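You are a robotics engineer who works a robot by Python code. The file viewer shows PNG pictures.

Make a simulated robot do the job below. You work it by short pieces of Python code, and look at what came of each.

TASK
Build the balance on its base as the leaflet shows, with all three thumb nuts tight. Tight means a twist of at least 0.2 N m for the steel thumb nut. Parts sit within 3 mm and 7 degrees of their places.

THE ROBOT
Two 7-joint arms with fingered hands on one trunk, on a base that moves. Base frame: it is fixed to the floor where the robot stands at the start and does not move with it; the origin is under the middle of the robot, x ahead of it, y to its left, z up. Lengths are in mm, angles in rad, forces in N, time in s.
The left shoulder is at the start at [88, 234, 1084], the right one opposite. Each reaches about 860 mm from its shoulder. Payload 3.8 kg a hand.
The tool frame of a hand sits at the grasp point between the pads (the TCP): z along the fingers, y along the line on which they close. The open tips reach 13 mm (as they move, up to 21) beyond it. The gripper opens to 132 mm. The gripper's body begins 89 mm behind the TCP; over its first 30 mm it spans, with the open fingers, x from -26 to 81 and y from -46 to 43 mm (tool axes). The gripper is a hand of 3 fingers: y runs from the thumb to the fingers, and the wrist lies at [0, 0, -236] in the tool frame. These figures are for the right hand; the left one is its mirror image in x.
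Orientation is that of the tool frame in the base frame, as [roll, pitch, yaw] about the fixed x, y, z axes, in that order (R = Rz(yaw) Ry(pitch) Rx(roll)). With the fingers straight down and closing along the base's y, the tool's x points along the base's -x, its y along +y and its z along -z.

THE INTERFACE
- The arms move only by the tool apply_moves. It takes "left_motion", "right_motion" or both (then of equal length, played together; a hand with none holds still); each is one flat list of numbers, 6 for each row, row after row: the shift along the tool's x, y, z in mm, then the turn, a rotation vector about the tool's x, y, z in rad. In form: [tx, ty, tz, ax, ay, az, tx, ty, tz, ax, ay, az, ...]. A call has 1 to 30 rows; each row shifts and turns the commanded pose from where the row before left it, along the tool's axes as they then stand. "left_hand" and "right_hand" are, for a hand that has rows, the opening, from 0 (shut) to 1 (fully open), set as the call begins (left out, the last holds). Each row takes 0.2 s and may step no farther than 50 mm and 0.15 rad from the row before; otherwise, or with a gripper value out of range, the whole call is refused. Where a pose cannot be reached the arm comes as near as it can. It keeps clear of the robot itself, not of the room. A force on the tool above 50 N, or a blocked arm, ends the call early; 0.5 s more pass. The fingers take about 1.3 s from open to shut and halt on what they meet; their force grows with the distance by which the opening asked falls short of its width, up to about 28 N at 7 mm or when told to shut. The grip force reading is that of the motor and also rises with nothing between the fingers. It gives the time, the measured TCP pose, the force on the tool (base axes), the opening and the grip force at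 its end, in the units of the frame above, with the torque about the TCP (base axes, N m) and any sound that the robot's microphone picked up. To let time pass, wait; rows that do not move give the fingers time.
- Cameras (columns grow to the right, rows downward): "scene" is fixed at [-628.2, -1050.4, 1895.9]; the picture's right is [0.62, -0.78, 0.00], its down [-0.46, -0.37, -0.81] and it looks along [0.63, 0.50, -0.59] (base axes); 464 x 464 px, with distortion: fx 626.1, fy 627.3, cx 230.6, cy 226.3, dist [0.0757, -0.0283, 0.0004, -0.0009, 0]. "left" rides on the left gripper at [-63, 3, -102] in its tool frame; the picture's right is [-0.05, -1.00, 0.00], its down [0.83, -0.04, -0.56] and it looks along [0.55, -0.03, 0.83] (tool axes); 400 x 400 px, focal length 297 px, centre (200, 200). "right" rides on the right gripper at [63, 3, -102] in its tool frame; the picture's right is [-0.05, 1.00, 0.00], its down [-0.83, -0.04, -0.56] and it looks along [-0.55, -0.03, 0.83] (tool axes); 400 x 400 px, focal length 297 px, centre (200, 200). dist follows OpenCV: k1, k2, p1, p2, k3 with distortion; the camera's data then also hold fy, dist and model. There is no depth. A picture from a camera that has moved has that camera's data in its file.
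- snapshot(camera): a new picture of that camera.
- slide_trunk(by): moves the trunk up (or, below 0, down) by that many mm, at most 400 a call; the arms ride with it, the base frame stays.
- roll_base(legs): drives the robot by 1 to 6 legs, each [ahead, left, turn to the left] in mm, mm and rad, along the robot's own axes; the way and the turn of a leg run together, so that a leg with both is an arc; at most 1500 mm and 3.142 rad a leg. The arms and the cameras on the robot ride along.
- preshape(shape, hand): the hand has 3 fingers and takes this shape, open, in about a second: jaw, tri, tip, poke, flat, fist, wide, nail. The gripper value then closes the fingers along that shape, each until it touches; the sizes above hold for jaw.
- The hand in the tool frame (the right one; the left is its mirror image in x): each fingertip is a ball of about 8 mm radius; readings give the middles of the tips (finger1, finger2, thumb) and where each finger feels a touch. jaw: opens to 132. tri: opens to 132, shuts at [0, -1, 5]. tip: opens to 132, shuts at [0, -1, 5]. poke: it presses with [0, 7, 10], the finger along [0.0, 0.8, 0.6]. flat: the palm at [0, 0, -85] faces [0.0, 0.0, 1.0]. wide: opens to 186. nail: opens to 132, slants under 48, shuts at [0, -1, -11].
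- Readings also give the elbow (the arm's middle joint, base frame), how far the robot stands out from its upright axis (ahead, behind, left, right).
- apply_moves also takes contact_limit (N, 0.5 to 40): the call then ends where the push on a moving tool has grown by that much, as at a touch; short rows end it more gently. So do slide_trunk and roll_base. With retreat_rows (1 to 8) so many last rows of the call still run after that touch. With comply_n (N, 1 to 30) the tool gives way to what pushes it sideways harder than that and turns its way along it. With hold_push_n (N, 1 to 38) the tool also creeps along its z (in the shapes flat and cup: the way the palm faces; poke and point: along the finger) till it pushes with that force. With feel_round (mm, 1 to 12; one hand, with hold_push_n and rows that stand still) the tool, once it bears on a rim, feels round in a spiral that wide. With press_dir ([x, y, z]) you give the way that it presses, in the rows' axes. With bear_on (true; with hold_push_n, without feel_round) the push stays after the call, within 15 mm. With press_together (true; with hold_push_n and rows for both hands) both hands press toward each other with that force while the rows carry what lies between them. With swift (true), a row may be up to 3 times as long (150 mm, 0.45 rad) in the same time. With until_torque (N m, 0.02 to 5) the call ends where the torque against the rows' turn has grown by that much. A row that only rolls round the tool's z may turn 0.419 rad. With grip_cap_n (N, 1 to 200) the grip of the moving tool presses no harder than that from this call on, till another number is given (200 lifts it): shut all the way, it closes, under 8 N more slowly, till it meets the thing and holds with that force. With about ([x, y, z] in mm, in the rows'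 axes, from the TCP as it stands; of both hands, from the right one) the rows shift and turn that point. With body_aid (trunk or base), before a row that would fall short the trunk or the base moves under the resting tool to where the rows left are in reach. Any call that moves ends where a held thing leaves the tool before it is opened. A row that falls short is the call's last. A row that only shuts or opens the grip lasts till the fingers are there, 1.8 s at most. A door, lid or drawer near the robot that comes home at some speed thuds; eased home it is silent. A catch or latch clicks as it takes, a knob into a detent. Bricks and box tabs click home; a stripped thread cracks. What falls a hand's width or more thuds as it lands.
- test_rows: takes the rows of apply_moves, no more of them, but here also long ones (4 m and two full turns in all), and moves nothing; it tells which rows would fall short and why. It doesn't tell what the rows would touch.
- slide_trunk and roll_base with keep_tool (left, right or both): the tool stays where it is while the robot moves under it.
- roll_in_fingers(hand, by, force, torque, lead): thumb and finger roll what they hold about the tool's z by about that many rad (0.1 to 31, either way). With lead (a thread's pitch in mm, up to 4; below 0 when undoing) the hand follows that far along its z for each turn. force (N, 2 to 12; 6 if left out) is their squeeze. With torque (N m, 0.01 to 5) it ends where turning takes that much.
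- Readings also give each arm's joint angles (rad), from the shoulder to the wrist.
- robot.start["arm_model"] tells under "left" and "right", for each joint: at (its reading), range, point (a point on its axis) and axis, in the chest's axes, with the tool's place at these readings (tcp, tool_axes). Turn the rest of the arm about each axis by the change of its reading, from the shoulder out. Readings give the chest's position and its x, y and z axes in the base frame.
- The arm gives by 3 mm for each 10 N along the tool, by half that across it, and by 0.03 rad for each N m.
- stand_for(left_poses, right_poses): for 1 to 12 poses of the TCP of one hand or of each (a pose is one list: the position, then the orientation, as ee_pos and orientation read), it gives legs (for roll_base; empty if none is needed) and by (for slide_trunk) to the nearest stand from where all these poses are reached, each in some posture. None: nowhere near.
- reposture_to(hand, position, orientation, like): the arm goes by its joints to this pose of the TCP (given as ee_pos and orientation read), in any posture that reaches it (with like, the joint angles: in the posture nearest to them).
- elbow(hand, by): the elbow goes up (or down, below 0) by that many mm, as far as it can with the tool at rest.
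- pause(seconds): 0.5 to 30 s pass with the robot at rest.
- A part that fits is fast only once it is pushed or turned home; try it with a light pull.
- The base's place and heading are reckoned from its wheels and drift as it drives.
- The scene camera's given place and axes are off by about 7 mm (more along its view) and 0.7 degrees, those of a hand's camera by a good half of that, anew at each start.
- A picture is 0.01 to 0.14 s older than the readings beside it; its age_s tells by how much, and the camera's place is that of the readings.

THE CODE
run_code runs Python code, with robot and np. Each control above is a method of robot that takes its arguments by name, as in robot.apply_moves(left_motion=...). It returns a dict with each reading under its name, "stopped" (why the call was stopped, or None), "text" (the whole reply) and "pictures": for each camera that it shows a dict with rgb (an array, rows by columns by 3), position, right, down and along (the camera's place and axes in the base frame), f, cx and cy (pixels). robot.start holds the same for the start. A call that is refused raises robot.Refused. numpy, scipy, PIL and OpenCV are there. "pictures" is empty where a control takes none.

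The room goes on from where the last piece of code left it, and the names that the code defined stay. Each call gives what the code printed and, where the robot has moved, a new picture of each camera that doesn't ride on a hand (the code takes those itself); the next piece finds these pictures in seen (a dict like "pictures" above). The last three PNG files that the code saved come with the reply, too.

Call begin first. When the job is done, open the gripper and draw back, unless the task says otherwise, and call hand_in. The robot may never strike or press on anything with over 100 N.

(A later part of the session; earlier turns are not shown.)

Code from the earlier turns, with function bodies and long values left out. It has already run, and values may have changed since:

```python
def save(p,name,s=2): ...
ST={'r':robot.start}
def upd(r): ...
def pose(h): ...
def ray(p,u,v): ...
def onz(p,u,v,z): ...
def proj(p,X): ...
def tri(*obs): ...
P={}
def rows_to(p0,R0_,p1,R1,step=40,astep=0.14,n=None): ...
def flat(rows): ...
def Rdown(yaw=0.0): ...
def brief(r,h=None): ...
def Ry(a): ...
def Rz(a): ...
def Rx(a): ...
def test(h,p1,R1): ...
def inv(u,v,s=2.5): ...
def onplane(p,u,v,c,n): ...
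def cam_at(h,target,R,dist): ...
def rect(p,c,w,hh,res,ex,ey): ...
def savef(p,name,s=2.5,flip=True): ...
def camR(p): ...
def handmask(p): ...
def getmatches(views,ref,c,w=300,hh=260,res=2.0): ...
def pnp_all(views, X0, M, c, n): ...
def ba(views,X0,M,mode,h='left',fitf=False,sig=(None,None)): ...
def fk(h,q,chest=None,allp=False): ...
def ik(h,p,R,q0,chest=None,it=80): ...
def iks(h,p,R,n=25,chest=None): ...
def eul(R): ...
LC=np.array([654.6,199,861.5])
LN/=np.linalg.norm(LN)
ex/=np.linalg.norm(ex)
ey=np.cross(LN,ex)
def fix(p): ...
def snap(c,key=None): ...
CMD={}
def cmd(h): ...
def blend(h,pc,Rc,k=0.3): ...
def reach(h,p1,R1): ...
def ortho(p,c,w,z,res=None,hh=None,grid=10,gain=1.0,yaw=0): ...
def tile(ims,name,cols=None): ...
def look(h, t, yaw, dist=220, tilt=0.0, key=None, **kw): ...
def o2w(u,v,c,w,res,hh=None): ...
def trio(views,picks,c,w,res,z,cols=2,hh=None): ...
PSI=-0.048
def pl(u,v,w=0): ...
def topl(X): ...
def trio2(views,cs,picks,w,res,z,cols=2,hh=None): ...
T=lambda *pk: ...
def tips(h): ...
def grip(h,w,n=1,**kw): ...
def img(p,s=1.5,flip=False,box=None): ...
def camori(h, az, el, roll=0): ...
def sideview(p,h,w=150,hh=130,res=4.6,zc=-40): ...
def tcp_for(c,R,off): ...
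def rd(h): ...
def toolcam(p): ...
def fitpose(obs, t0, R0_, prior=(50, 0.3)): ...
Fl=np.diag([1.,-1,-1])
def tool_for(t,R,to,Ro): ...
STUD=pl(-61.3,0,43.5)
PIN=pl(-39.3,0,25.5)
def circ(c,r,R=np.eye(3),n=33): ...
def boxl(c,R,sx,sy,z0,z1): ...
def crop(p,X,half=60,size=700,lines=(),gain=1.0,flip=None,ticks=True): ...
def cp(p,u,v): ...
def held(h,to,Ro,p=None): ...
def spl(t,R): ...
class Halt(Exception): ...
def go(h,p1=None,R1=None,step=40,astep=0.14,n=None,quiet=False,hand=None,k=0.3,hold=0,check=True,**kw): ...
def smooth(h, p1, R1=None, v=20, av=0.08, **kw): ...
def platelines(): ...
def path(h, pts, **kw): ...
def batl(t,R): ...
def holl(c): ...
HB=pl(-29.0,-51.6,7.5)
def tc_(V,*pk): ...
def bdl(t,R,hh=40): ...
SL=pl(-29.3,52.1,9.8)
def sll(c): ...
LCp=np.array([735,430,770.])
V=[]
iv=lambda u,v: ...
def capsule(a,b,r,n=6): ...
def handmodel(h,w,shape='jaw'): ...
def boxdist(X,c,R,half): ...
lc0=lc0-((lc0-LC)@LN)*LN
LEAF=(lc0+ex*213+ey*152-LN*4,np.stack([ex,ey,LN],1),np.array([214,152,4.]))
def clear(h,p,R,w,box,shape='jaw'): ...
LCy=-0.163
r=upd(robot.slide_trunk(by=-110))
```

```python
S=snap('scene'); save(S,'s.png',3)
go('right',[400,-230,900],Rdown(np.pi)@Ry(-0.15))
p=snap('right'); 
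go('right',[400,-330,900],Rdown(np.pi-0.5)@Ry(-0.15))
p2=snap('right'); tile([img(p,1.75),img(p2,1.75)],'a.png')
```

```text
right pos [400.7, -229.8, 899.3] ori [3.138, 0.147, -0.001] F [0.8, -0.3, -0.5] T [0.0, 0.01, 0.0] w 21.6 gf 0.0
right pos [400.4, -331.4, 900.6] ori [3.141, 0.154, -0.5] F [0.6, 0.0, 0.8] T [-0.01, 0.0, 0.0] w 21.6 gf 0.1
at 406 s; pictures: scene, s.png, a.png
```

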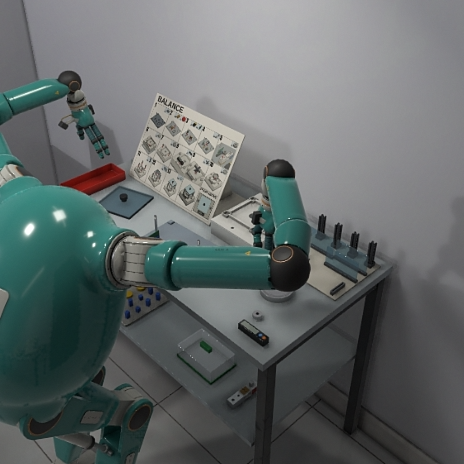

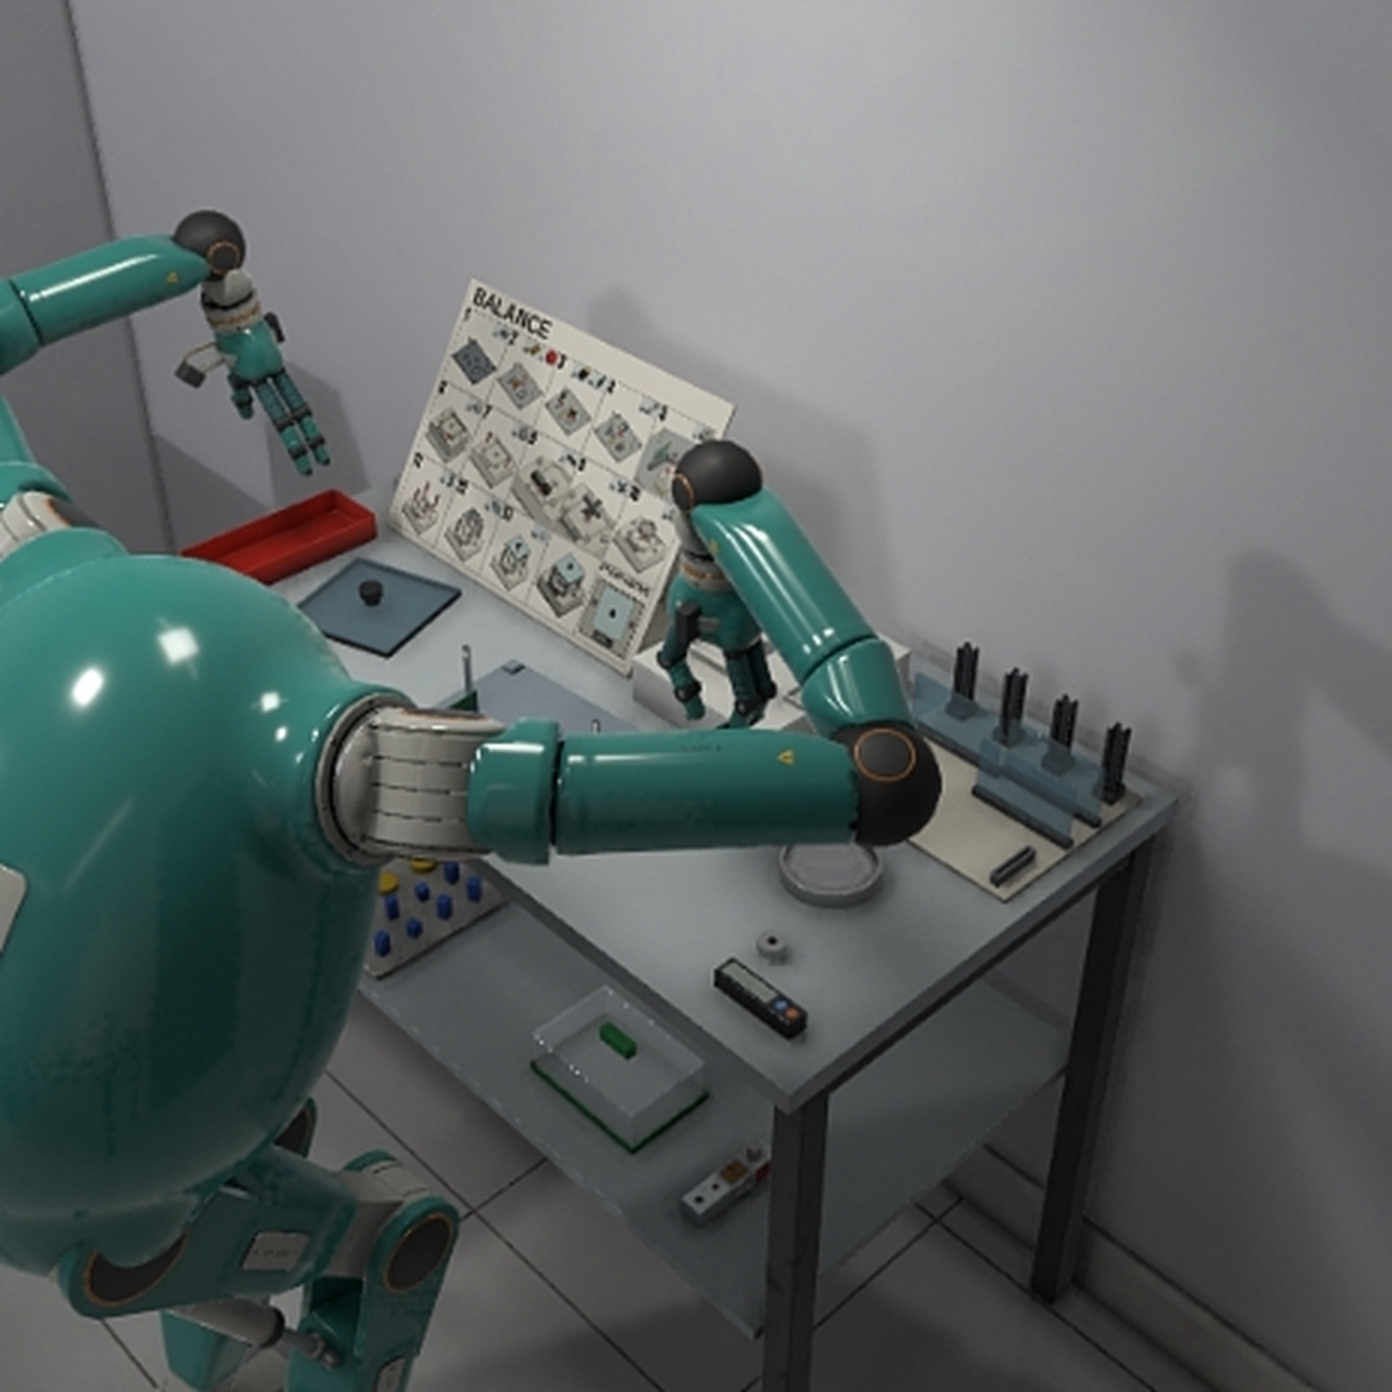

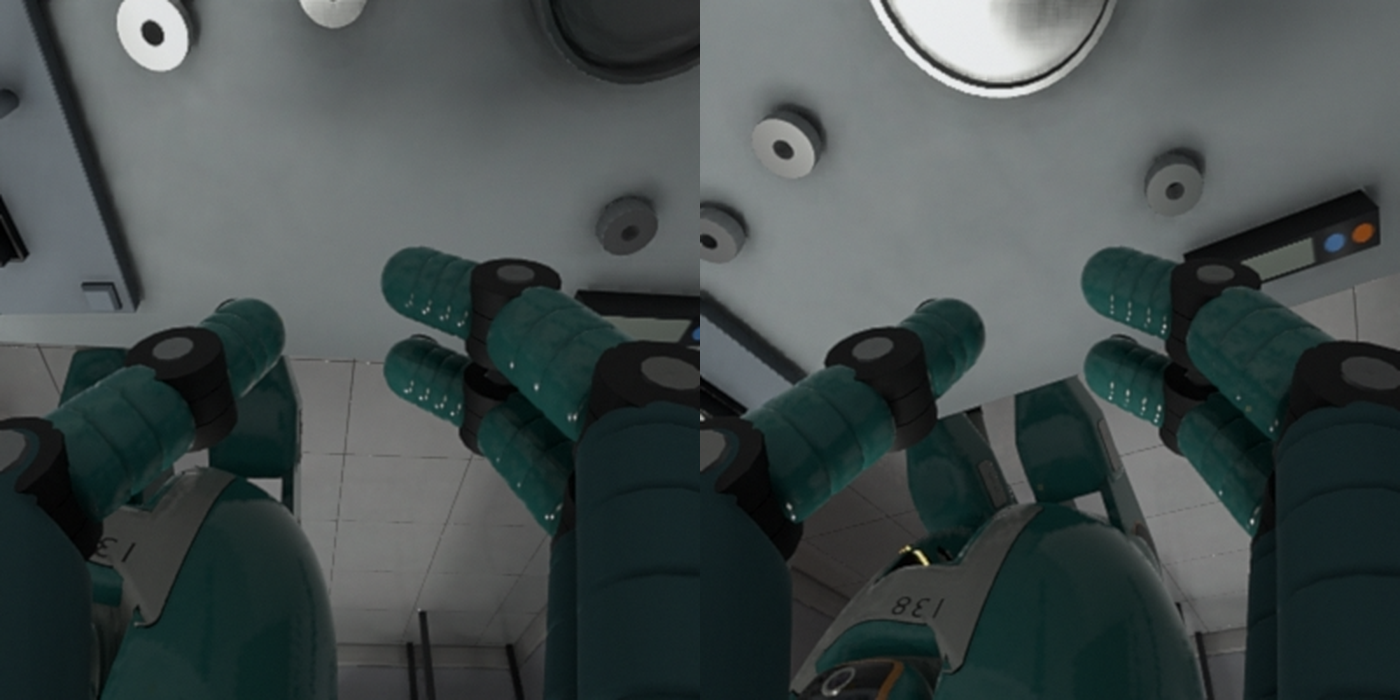

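```python
def ony(p,u,v,y):
    o,d=ray(p,u,v); return o+d*(y-o[1])/d[1]
print('knee axis',ony(S,423/3,1240/3,-150),'knee front',ony(S,458/3,1225/3,-150))
c=ony(S,755/3,1335/3,-450); print('shelf corner',c,onz(S,365/3,997/3,c[2]))
print('table edge',onz(S,790/3,1098/3,750),onz(S,490/3,860/3,750))
print('wall',onz(S,1180/3,800/3,750))
```

```text
knee axis [  93.171 -150.     409.813] knee front [ 137.574 -150.     386.385]
shelf corner [ 216.24  -450.     393.513] [285.343 135.702 393.513]
table edge [ 201.391 -487.053  750.   ] [ 256.343 -109.704  750.   ]
wall [ 723.914 -559.17   750.   ]
at 406 s; pictures: none, as the robot has not moved
```

```python
r=upd(robot.roll_base(legs=[[50,130,0]])); CMD.clear(); print(r['stopped'],r['robot x, y, heading'],r['left_ee_pos'],r['right_ee_pos'])
V=[]
for yaw,tilt,dist in [(np.pi-0.8,-0.2,250),(np.pi-0.2,-0.2,250)]:
    R=Rdown(yaw)@Ry(-tilt); pp=cam_at('left',LCp+[0,15,0],R,dist); print(pp,clear('left',pp,R,60,LEAF))
    V.append(look('left',LCp+[0,15,0],yaw,dist=dist,tilt=tilt,hand=60/132))
def cell(t,R): # origin: big hole on top face, x toward peg
    return boxl(t+R@[43,0,0],R,106,26,-22,0)+[circ(t,4.75,R),circ(t+R@[22,0,0],3.75,R)]
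L=[cell(np.array([775,428.3,772]),Rz(np.pi-0.163))]
tile([crop(p,LCp,80,gain=1.3,lines=L) for p in V],'b.png')
```

```text
None [49.4, 128.5, -0.002] [592.5, 609.9, 878.4] [449.2, -200.4, 900.1]
[665.867 510.513 858.789] (67.9, array([12., 50., -6.]))
[640.951 460.034 858.789] (23.9, array([12., 38.,  5.]))
at 412 s; pictures: scene, b.png
```

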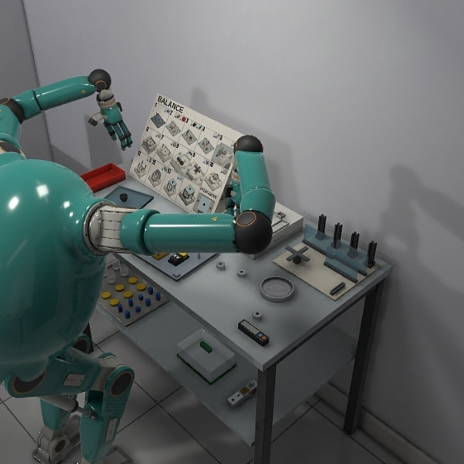

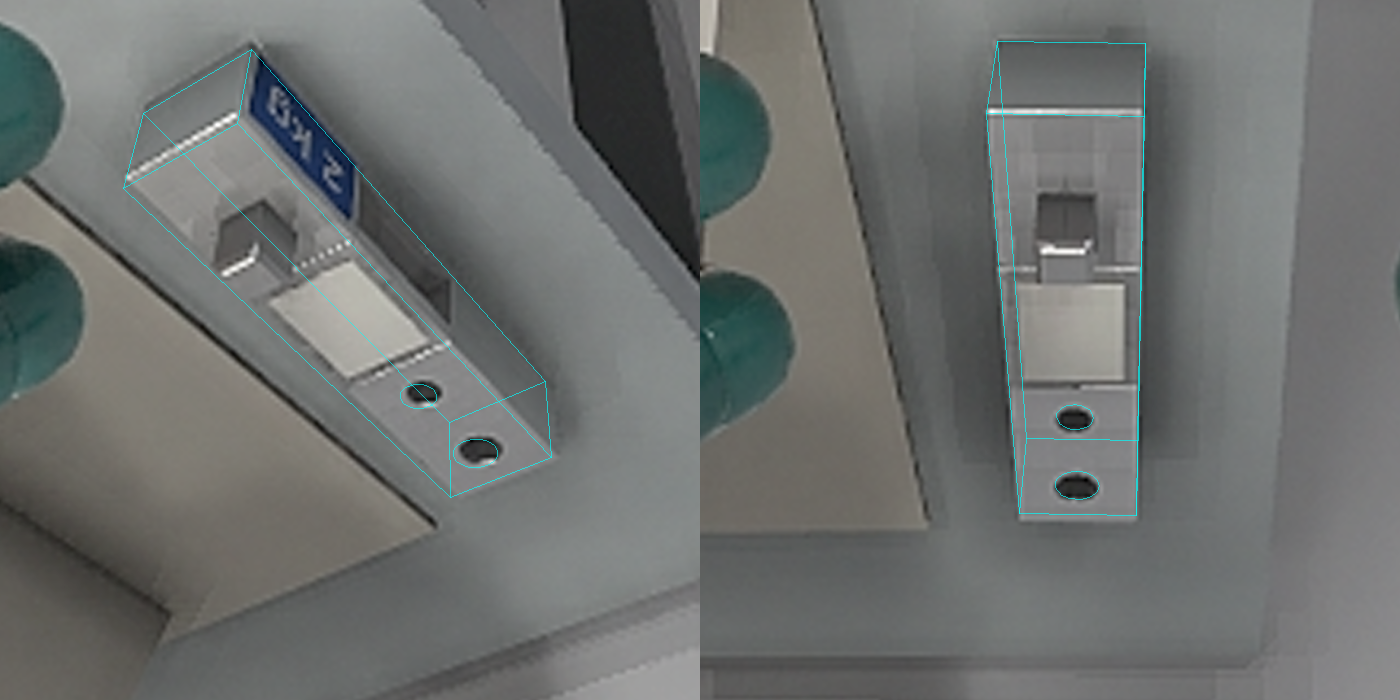

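```python
Rg=Rz(LCy)@Rx(-0.14)@Ry(-0.3)@Rdown(np.pi)
gp=np.array([764.5,430.0,763.6]); pp=tcp_for(gp,Rg,[0,-0.7,4.6]); print(pp)
WP=[[650,490,880],pp+[-30,55,70],pp+[0,40,35],pp+[0,0,27],pp]
for a,b in zip(WP[:-1],WP[1:]):
    print([clear('left',np.array(a)+(np.array(b)-np.array(a))*f,Rg,38,LEAF)[0] for f in np.linspace(0,1,5)],reach('left',b,Rg)[0])
go('left',WP[0],Rg,hand=38/132)
go('left',WP[1],Rg,step=25)
go('left',WP[2],Rg,step=15,hold=1)
p=snap('left'); S=snap('scene')
tile([img(p,1.75,True),crop(S,[700,430,900],70)],'a.png'); print(ST['r']['left_joint angles'],ST['r']['left_elbow'])
```

```text
[763.146 430.142 768.049]
[54.0, 41.7, 36.4, 31.8, 33.1] True
[33.1, 31.3, 32.5, 36.6, 41.5] True
[41.5, 35.1, 28.6, 19.8, 10.8] True
[10.8, 11.4, 11.8, 12.6, 13.5] True
left pos [650.4, 489.0, 880.7] ori [2.993, -0.303, -0.117] F [0.8, 0.3, 0.2] T [0.01, 0.02, -0.04] w 37.7 gf 0.1
left pos [733.1, 484.1, 838.6] ori [2.991, -0.296, -0.12] F [-0.4, -0.3, 0.3] T [0.04, 0.01, -0.02] w 37.7 gf 0.1
left pos [761.7, 471.3, 803.2] ori [2.992, -0.298, -0.118] F [-1.4, 0.8, 1.2] T [0.01, 0.01, 0.01] w 37.7 gf 0.2
[1.641, 1.079, -0.75, 1.012, -1.738, 1.424, 1.676] [405.2, 555.5, 986.1]
at 415 s; pictures: scene, a.png
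```

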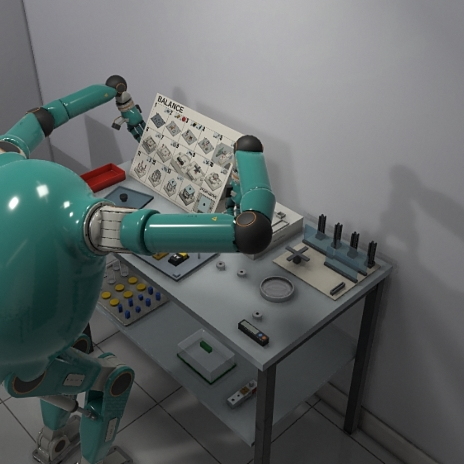

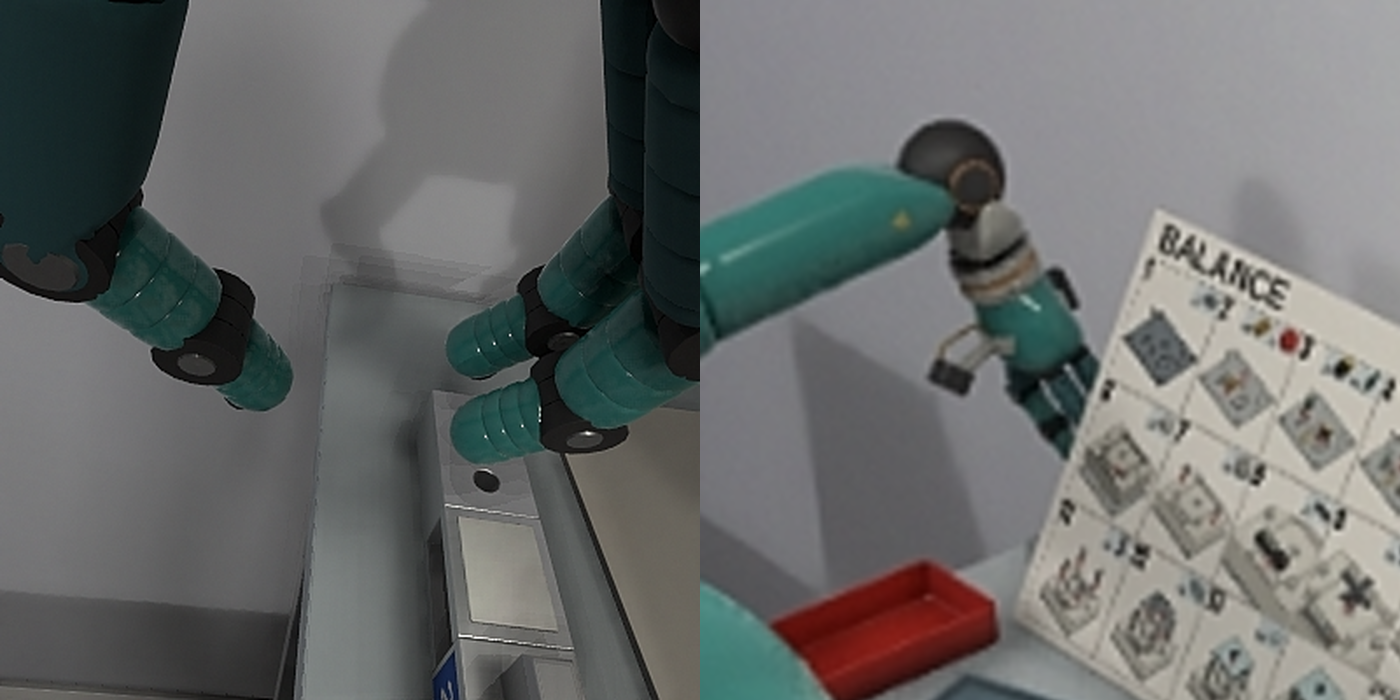

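```python
r=go('left',WP[3],Rg,step=5,contact_limit=3)
if not r['stopped']:
    p1=snap('left')
    r=go('left',WP[4],Rg,step=4,contact_limit=3); rd('left')
    p=snap('left'); tile([img(p1,1.75,True),img(p,1.75,True)],'a.png')
```

```text
left pos [763.8, 430.6, 795.7] ori [2.993, -0.298, -0.12] F [0.3, 0.2, -1.3] T [-0.01, -0.01, -0.01] w 37.7 gf 0.0
left pos [762.4, 431.4, 769.2] ori [2.993, -0.298, -0.12] F [-0.1, -0.6, 0.8] T [0.02, -0.02, 0.02] w 38.5 gf 0.0
STOPPED: stopped in row 7 (left hand): the force on the tool changed by as much as was asked; the commanded pose now lies on the row's line, as far along as the tool got
tips [[-12.0, 26.1, 5.5], [11.3, 25.5, 4.6], [0.3, -27.6, 3.6]] touch [None, None, [-4.9, -31.2, 14.2]] w 38.5 gf 0.0 F [-0.1, -0.6, 0.8] T [0.02, -0.02, 0.02] pos [762.4, 431.4, 769.2]
  > stopped in row 7 (left hand): the force on the tool changed by as much as was asked; the commanded pose now lies on the row's line, as far along as the tool got
at 419 s; pictures: scene, a.png
```

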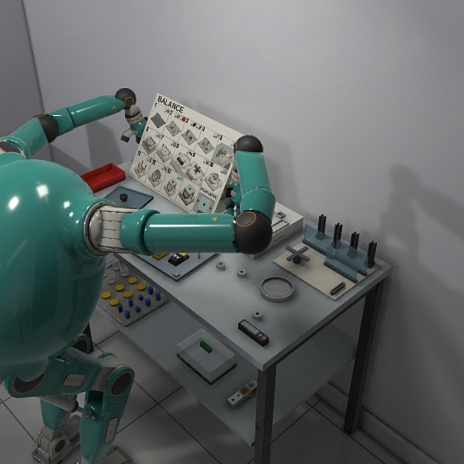

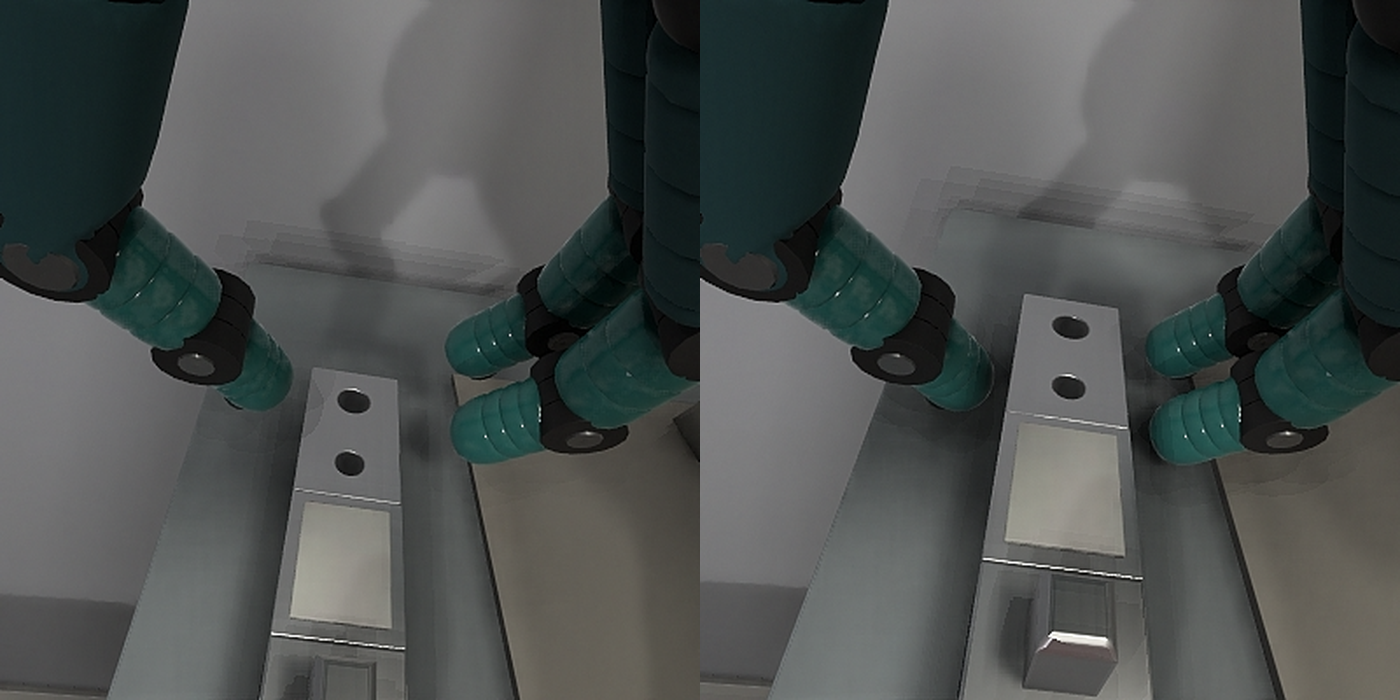

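```python
r=grip('left',0,n=3,grip_cap_n=8); rd('left')
r=grip('left',0,n=3,grip_cap_n=22); rd('left')
p1=snap('left')
r=go('left',cmd('left')[0]+[0,2,12],step=3,hold=2); rd('left')
p2=snap('left')
ST['last']=upd(robot.pause(seconds=3)); rd('left')
p3=snap('left'); tile([img(p,1.17,True) for p in [p1,p2,p3]],'a.png')
```

```text
tips [[-11.5, 19.2, 5.0], [11.3, 20.1, 4.6], [0.0, -20.2, 4.1]] touch [[-11.1, 11.9, 3.9], [12.4, 12.5, 4.2], [0.1, -14.3, 4.9]] w 23.3 gf 8.0 F [0.5, 0.8, 0.3] T [0.03, 0.01, 0.01] pos [762.5, 431.4, 768.8]
tips [[-12.4, 18.3, 5.3], [12.5, 19.5, 4.6], [-0.7, -18.8, 4.6]] touch [[-10.9, 12.4, 4.3], [11.9, 13.1, 4.1], [-0.3, -13.1, 4.2]] w 22.2 gf 22.2 F [0.2, 0.0, -0.2] T [0.03, 0.0, -0.01] pos [762.5, 431.2, 768.9]
left pos [762.7, 431.3, 780.8] ori [2.999, -0.295, -0.121] F [-0.7, 0.8, -0.2] T [-0.03, -0.06, 0.03] w 22.2 gf 21.8
tips [[-12.4, 18.3, 5.3], [12.4, 17.4, 5.1], [-0.7, -18.8, 4.6]] touch [[-11.1, 12.1, 4.0], [11.6, 12.8, 4.7], [-0.2, -13.1, 3.5]] w 22.2 gf 21.8 F [-0.7, 0.8, -0.2] T [-0.03, -0.06, 0.03] pos [762.7, 431.3, 780.8]
tips [[-12.4, 18.3, 5.3], [12.4, 17.4, 5.1], [-0.7, -18.8, 4.6]] touch [[-10.8, 12.0, 5.0], [12.2, 12.5, 4.2], [0.5, -13.7, 4.2]] w 22.2 gf 21.4 F [0.6, 0.3, -1.6] T [0.0, -0.07, -0.01] pos [762.7, 431.3, 780.8]
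at 426 s; pictures: scene, a.png
```

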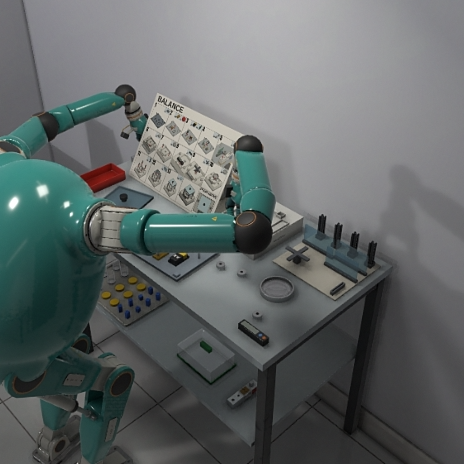

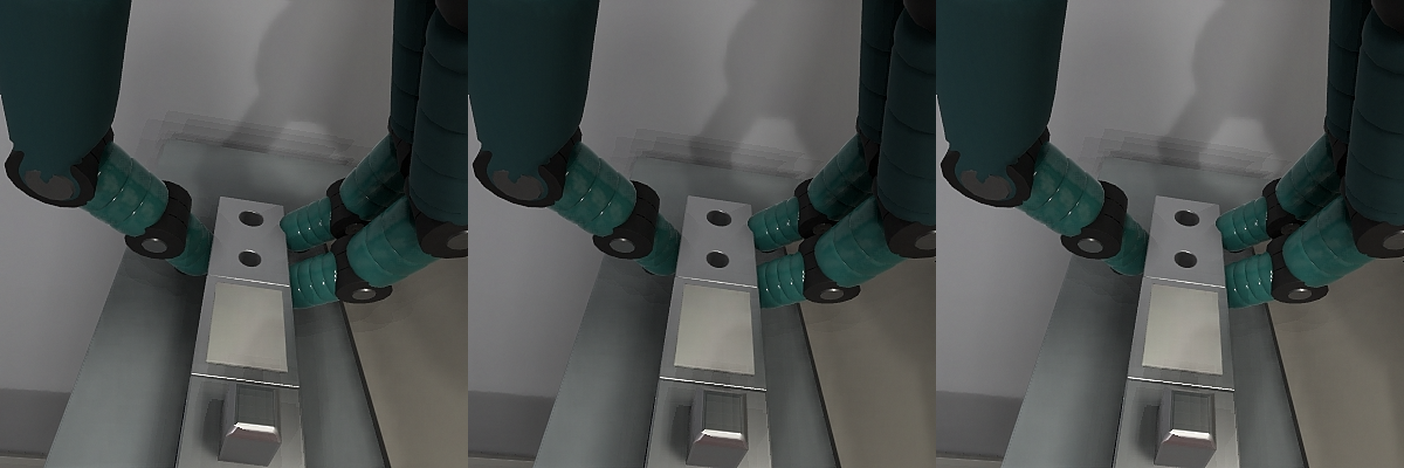

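```python
WP=[cmd('left')[0],[765,460,795],[755,485,835],[560,490,860],[470,330,880]]
for a,b in zip(WP[:-1],WP[1:]):
    print([clear('left',np.array(a)+(np.array(b)-np.array(a))*f,Rg,24,LEAF)[0] for f in np.linspace(0,1,5)])
smooth('left',WP[1],v=10); smooth('left',WP[2],v=15); smooth('left',WP[3],v=30); smooth('left',WP[4],v=30); rd('left')
Rg2=Rz(-(np.pi-0.115))@Rg
smooth('left',[430,230,880],Rz(-1.5)@Rg,v=25,av=0.13)
smooth('left',[375,180,870],Rg2,v=25,av=0.13); rd('left')
p=snap('left'); img(p,2).save('a.png')
```

```text
[14.2, 20.8, 26.9, 33.1, 39.3]
[39.3, 39.6, 39.9, 40.2, 42.2]
[42.2, 34.2, 43.9, 70.2, 106.6]
[106.6, 111.3, 128.3, 145.8, 163.3]
left pos [764.8, 460.1, 794.6] ori [2.999, -0.295, -0.123] F [-0.4, -0.4, -1.8] T [0.01, -0.08, 0.0] w 22.2 gf 22.1
left pos [755.4, 484.6, 834.7] ori [2.999, -0.295, -0.121] F [-0.2, -0.3, -1.1] T [0.01, -0.04, -0.02] w 22.2 gf 21.9
left pos [560.7, 489.2, 861.0] ori [3.001, -0.295, -0.121] F [-0.4, 0.8, -2.0] T [-0.02, -0.08, 0.02] w 22.2 gf 22.0
left pos [470.1, 330.6, 880.8] ori [2.999, -0.295, -0.121] F [0.9, -0.2, -1.6] T [0.0, -0.1, -0.05] w 22.3 gf 21.8
tips [[-12.4, 18.3, 5.3], [12.4, 17.4, 5.1], [-0.7, -18.8, 4.6]] touch [[-11.1, 11.8, 4.2], [11.9, 12.3, 4.3], [0.6, -12.9, 3.8]] w 22.3 gf 21.8 F [0.9, -0.2, -1.6] T [0.0, -0.1, -0.05] pos [470.1, 330.6, 880.8]
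left pos [429.0, 228.5, 879.6] ori [3.0, -0.297, -1.622] F [0.6, 0.5, -1.4] T [-0.07, -0.03, 0.01] w 22.9 gf 22.3
left pos [374.8, 179.5, 869.4] ori [2.998, -0.297, 3.134] F [0.2, 0.3, -1.9] T [0.01, 0.03, 0.02] w 22.9 gf 22.1
tips [[-12.4, 18.3, 5.3], [12.4, 17.4, 5.1], [-0.7, -18.8, 4.6]] touch [[-10.3, 13.5, 5.3], [12.3, 13.4, 3.8], [-0.5, -14.0, 4.0]] w 22.9 gf 22.1 F [0.2, 0.3, -1.9] T [0.01, 0.03, 0.02] pos [374.8, 179.5, 869.4]
at 442 s; pictures: scene, a.png
```

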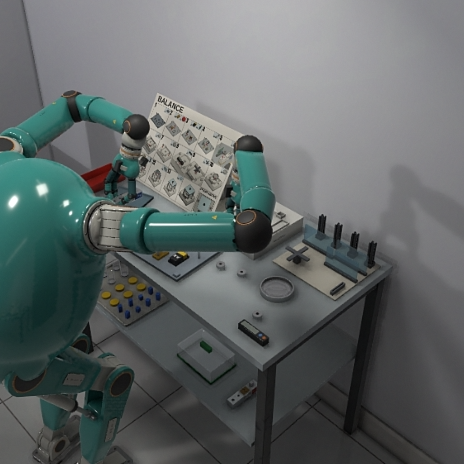

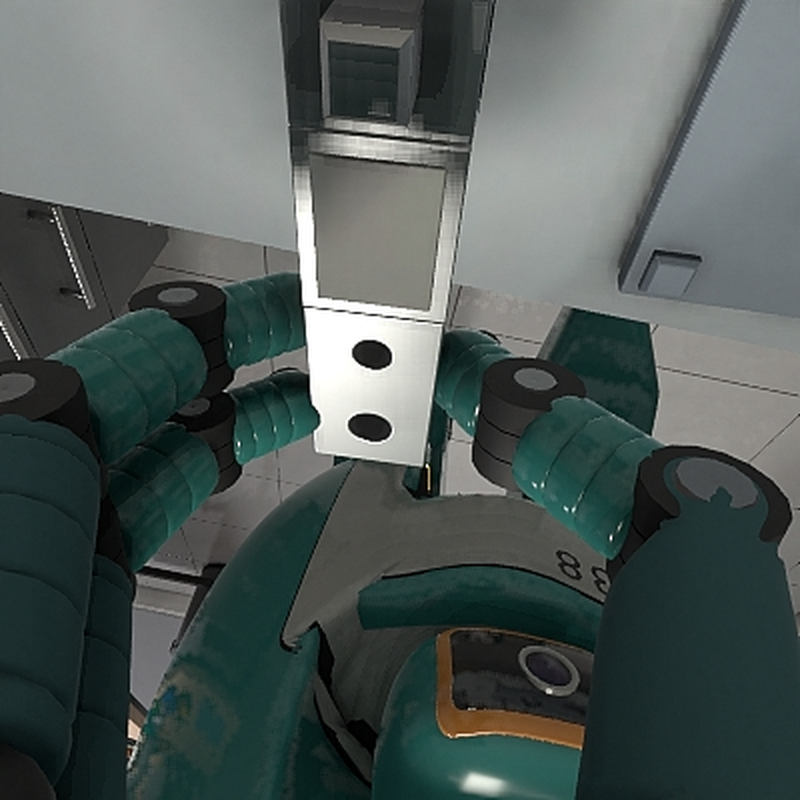

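```python
for uv in [(552,620),(805,558),(950,830),(645,920)]: print(onz(P['a'],*inv(*uv),757))
go('left',[372,170,785],Rg2,step=15)
r=go('left',[372,170,762],Rg2,step=2.5,contact_limit=3); rd('left')
p=snap('left'); img(p,2).save('a.png')
```

```text
[544.106 368.748 757.   ]
[572.542 231.356 757.   ]
[437.296 206.227 757.   ]
[410.518 343.074 757.   ]
left pos [371.0, 170.1, 784.2] ori [2.998, -0.299, 3.134] F [0.4, 0.4, -2.1] T [-0.04, 0.01, 0.01] w 22.8 gf 21.5
left pos [372.9, 171.0, 769.4] ori [2.998, -0.297, 3.134] F [0.4, 0.1, -0.3] T [0.01, 0.01, 0.01] w 22.9 gf 21.1
STOPPED: stopped in row 9 (left hand): the force on the tool changed by as much as was asked; the commanded pose now lies on the row's line, as far along as the tool got
tips [[-12.4, 18.3, 5.3], [11.7, 18.4, 5.1], [0.3, -19.0, 3.1]] touch [[-10.4, 12.6, 4.8], [12.4, 12.5, 4.3], [0.1, -12.5, 4.3]] w 22.9 gf 21.1 F [0.4, 0.1, -0.3] T [0.01, 0.01, 0.01] pos [372.9, 171.0, 769.4]
  > stopped in row 9 (left hand): the force on the tool changed by as much as was asked; the commanded pose now lies on the row's line, as far along as the tool got
at 446 s; pictures: scene, a.png
```

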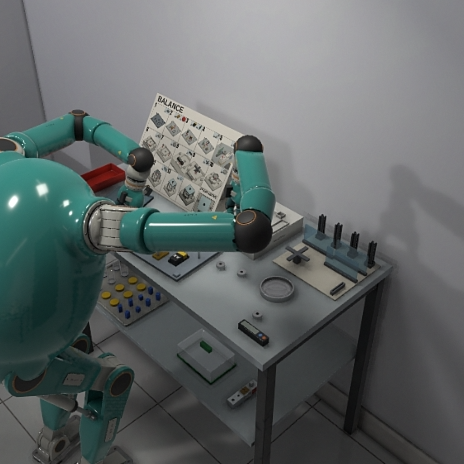

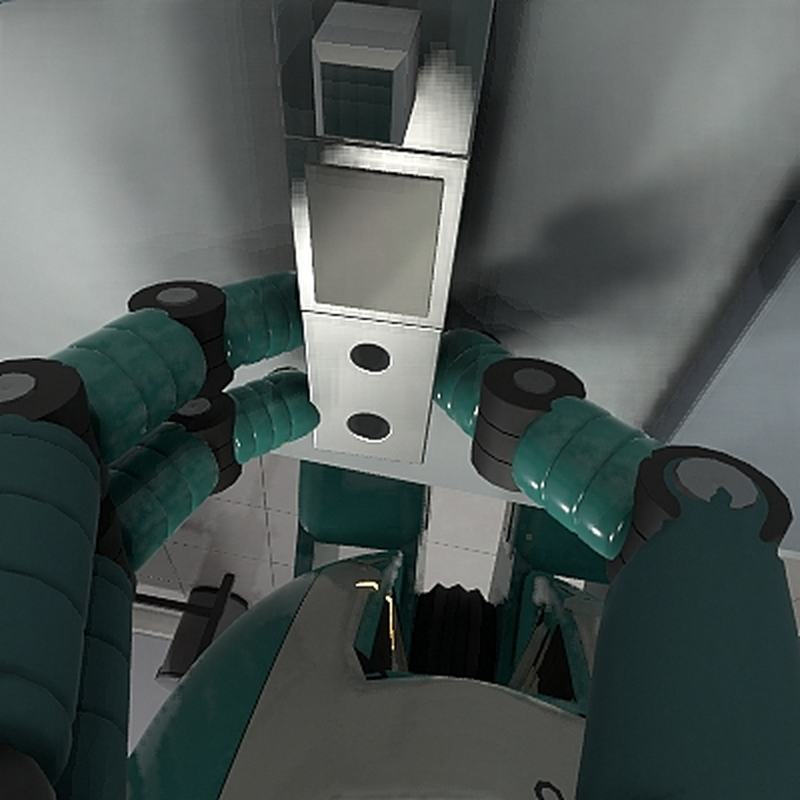

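```python
r=grip('left',38,n=2)
go('left',cmd('left')[0]+[10,-5,100],step=15)
go('left',[400,330,900],Rdown(np.pi/2))
r=upd(robot.slide_trunk(by=110)); CMD.clear()
r=upd(robot.roll_base(legs=[[-50,-100,0]])); CMD.clear(); print(r['stopped'],r['robot x, y, heading'],r['left_ee_pos'],r['right_ee_pos'])
go('left',[400,400,960],Rdown(np.pi/2+0.3))
go('right',[420,-50,930],Rdown(np.pi),hand=60/132)
CLp=np.array([400,168,772.])
V=[look('right',CLp,np.pi-0.05,dist=220,tilt=0.25),look('right',CLp,np.pi/2+0.3,dist=240,tilt=0.1)]
tile([ortho(p,CLp,130,772,res=5.4,grid=10,gain=1.2) for p in V],'a.png',2)
```

```text
left pos [383.1, 166.0, 866.9] ori [2.998, -0.296, 3.133] F [0.5, 0.3, -0.1] T [0.0, -0.02, 0.03] w 37.1 gf 0.1
left pos [399.9, 329.2, 900.4] ori [-3.138, 0.003, -1.57] F [-0.2, 0.5, 0.2] T [0.0, 0.02, -0.02] w 37.1 gf 0.0
None [2.1, 28.4, -0.003] [351.3, 227.3, 1011.9] [400.2, -302.4, 1011.1]
left pos [398.0, 400.6, 959.3] ori [3.136, -0.002, -1.276] F [-0.2, -0.6, -0.5] T [-0.04, 0.0, 0.02] w 37.1 gf 0.0
right pos [419.6, -49.6, 928.6] ori [-3.141, 0.006, -0.003] F [0.0, -0.1, -0.9] T [-0.04, -0.06, -0.02] w 59.4 gf 0.0
at 464 s; pictures: scene, a.png
```

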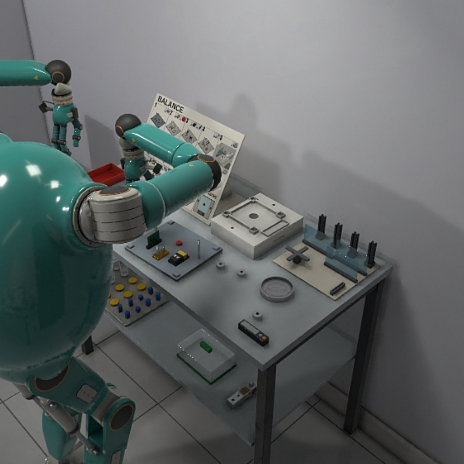

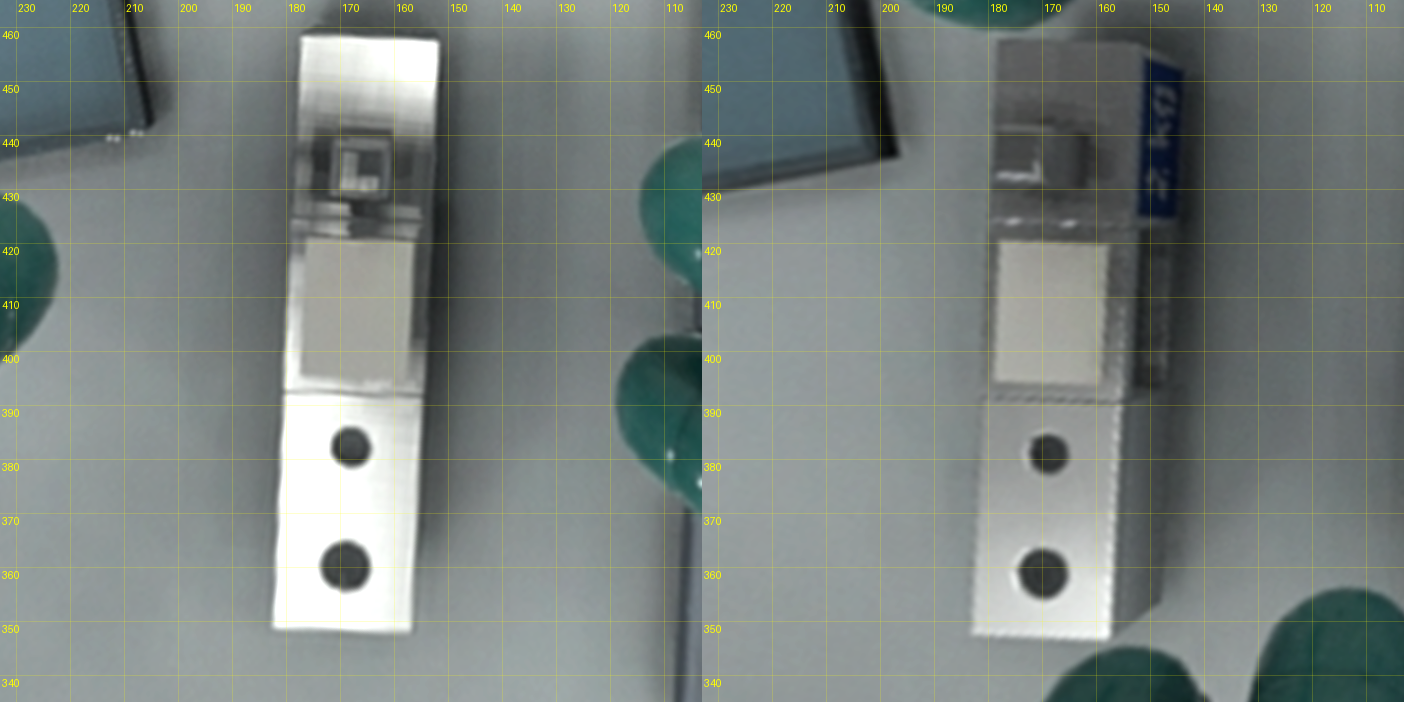

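```python
Rs=Rdown(np.pi-0.047)
gp=np.array([359.4,169.3,766])+Rz(-0.047)@[14.5,0,0]; pp=tcp_for(gp,Rs,[0,0,4.6])
go('right',pp+[0,0,80],Rs,hand=38/132)
go('right',pp+[0,0,22],Rs,step=15,hold=1)
r=go('right',pp,Rs,step=4,contact_limit=3)
r=grip('right',0,n=3,grip_cap_n=8); rd('right')
r=grip('right',0,n=3,grip_cap_n=22); rd('right')
r=go('right',cmd('right')[0]+[0,0,20],step=5,hold=2); rd('right')
p=snap('right','held'); q=toolcam(p)
def cell(t,R): return boxl(t+R@[43,0,0],R,110,25.6,-22,0)+[circ(t,4.75,R),circ(t+R@[22,0,0],3.75,R),boxl(t+R@[77,0,0],R,10,10,0,13)[0]]
to=np.array([-14.5,0,-1.4]); Ro=Fl
tile([crop(q,[190,140],140,size=1120,lines=[cell(to,Ro)])],'a.png')
```

```text
right pos [371.9, 167.3, 850.4] ori [-3.139, -0.001, -0.042] F [0.9, 0.2, 0.1] T [-0.05, 0.0, -0.01] w 37.1 gf 0.0
right pos [373.5, 168.0, 791.6] ori [3.141, -0.001, -0.047] F [-0.2, 0.0, 1.2] T [0.0, 0.02, 0.02] w 37.1 gf 0.1
right pos [373.4, 168.8, 771.9] ori [3.141, -0.001, -0.047] F [0.3, -0.4, -0.2] T [0.0, -0.02, 0.0] w 37.1 gf 0.2
tips [[11.5, 18.6, 5.7], [-11.6, 18.0, 5.8], [-0.1, -20.2, 4.2]] touch [[10.4, 12.0, 5.7], [-12.6, 12.5, 4.7], [0.4, -14.1, 3.4]] w 21.0 gf 7.4 F [-0.5, -0.4, 0.4] T [0.01, 0.01, -0.05] pos [373.4, 168.9, 771.8]
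tips [[11.9, 18.8, 5.2], [-11.6, 18.0, 5.8], [-0.1, -18.8, 2.6]] touch [[10.6, 13.4, 5.5], [-11.7, 13.5, 4.4], [-0.7, -13.1, 3.2]] w 21.9 gf 22.0 F [0.1, 0.4, 0.2] T [0.0, -0.01, 0.01] pos [373.5, 168.9, 771.6]
right pos [372.4, 167.6, 792.4] ori [3.141, 0.001, -0.047] F [0.5, -0.5, -0.8] T [0.03, 0.03, 0.0] w 21.9 gf 22.0
tips [[11.9, 18.8, 5.2], [-11.6, 18.0, 5.8], [-0.1, -18.8, 2.6]] touch [[11.5, 13.0, 4.7], [-12.7, 13.0, 5.1], [0.2, -12.9, 4.2]] w 21.9 gf 22.0 F [0.5, -0.5, -0.8] T [0.03, 0.03, 0.0] pos [372.4, 167.6, 792.4]
at 472 s; pictures: scene, a.png
```

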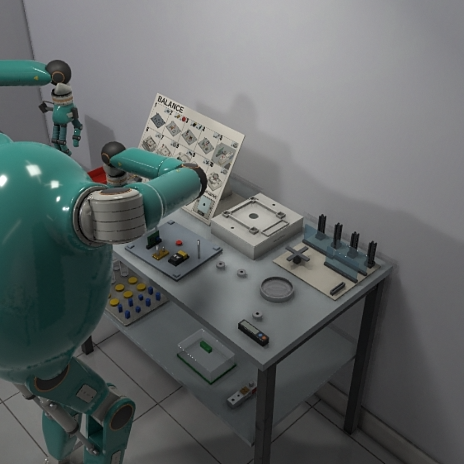

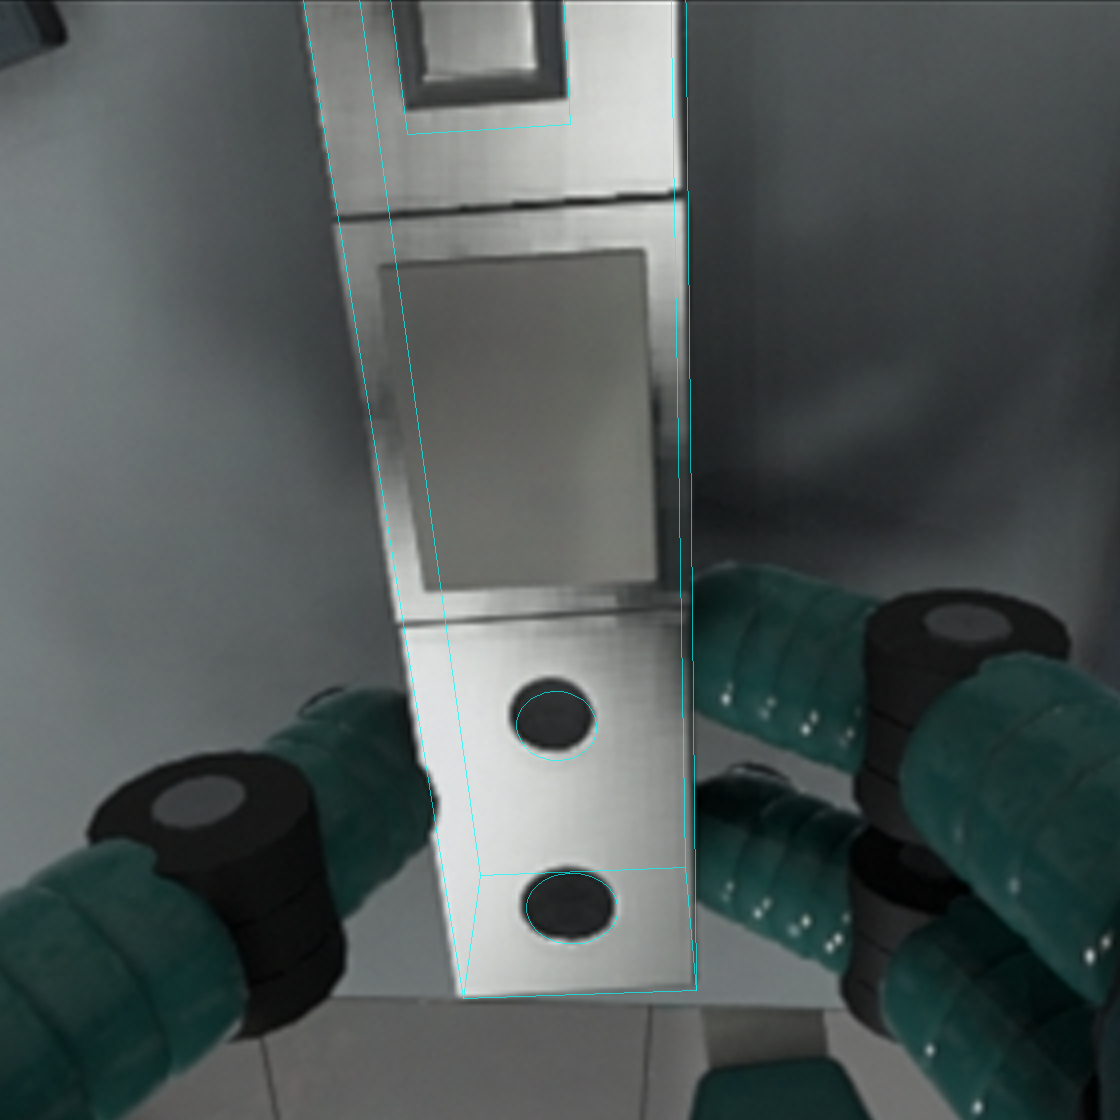

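```python
pk=[((0,0,0),569,903),((22,0,0),552,714),((-12,12.9,0),459,996),((-12,-12.9,0),694,988),((32.2,12.9,0),397,624),((32.2,-12.9,0),690,608),((64.8,12.9,0),335,219),((64.8,-12.9,0),684,194)]
to,Ro=fitpose([(q,m,*cp(q,u,v)) for m,u,v in pk],np.array([-14.5,0,-0.5]),Fl,prior=(np.array([50,50,2]),np.array([0.03,0.05,5])))
pp,Rt=tool_for(pl(-61,0,43.5+22+6),Rz(PSI),to,Ro); print(pp,eul(Rt))
smooth('right',[372,168,870],v=20)
smooth('right',[pp[0],pp[1],870],Rt,v=25)
p1=snap('right')
go('right',pp,Rt,step=10,hold=2)
R=camori('left',-np.pi/2+0.12,0.2,0); pl_=cam_at('left',pl(-55,0,48),R,270); print(pl_)
go('left',[340,260,900],R,hand=1.0); go('left',pl_,R,hold=2)
pr=snap('right');pL=snap('left')
t,R_=held('right',to,Ro,pr); print(topl(t))
stl=[circ(STUD,4),circ(PIN,3)]+sll(SL)+holl(HB)[:1]+batl(pl(-31,-52,16),Rz(PSI))[:1]
tile([crop(pr,[200,200],200,lines=[stl,cell(t,R_)]),crop(pL,STUD+[15,0,0],70,lines=[stl,cell(t,R_)],gain=1.3)],'a.png')
```

```text
fit [-13.362  -0.283  -1.866   0.005  -0.022  -0.002] res [-0.1  0.2  0.1  0.6 -0.2  0.   0.3 -0.4  0.4 -0.4 -0.1 -0.  -0.2 -0.5 -0.2  0.4]
[359.539  -6.528 832.929] [3.1368589748572084, -0.021938481926604192, -0.04958505133978264]
right pos [371.6, 168.8, 871.0] ori [-3.14, 0.001, -0.047] F [-0.2, 0.1, -0.8] T [-0.01, 0.02, -0.01] w 21.9 gf 22.7
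right pos [358.8, -5.9, 869.8] ori [3.134, -0.015, -0.047] F [0.1, -0.1, -1.8] T [-0.02, 0.04, 0.0] w 21.9 gf 21.7
right pos [359.7, -6.4, 832.5] ori [3.139, -0.02, -0.047] F [-0.2, -0.2, -1.6] T [0.0, 0.05, 0.03] w 21.3 gf 22.2
[329.982 140.454 836.7  ]
left pos [340.2, 259.8, 898.4] ori [-3.14, -0.78, -1.447] F [-0.1, -0.3, 0.1] T [-0.03, 0.01, -0.03] w 131.2 gf 0.0
left pos [330.5, 140.1, 835.5] ori [3.138, -0.781, -1.445] F [0.0, -0.2, -0.1] T [0.0, 0.01, 0.02] w 131.2 gf 0.1
[-60.386  -0.41   71.516]
at 481 s; pictures: scene, a.png
```

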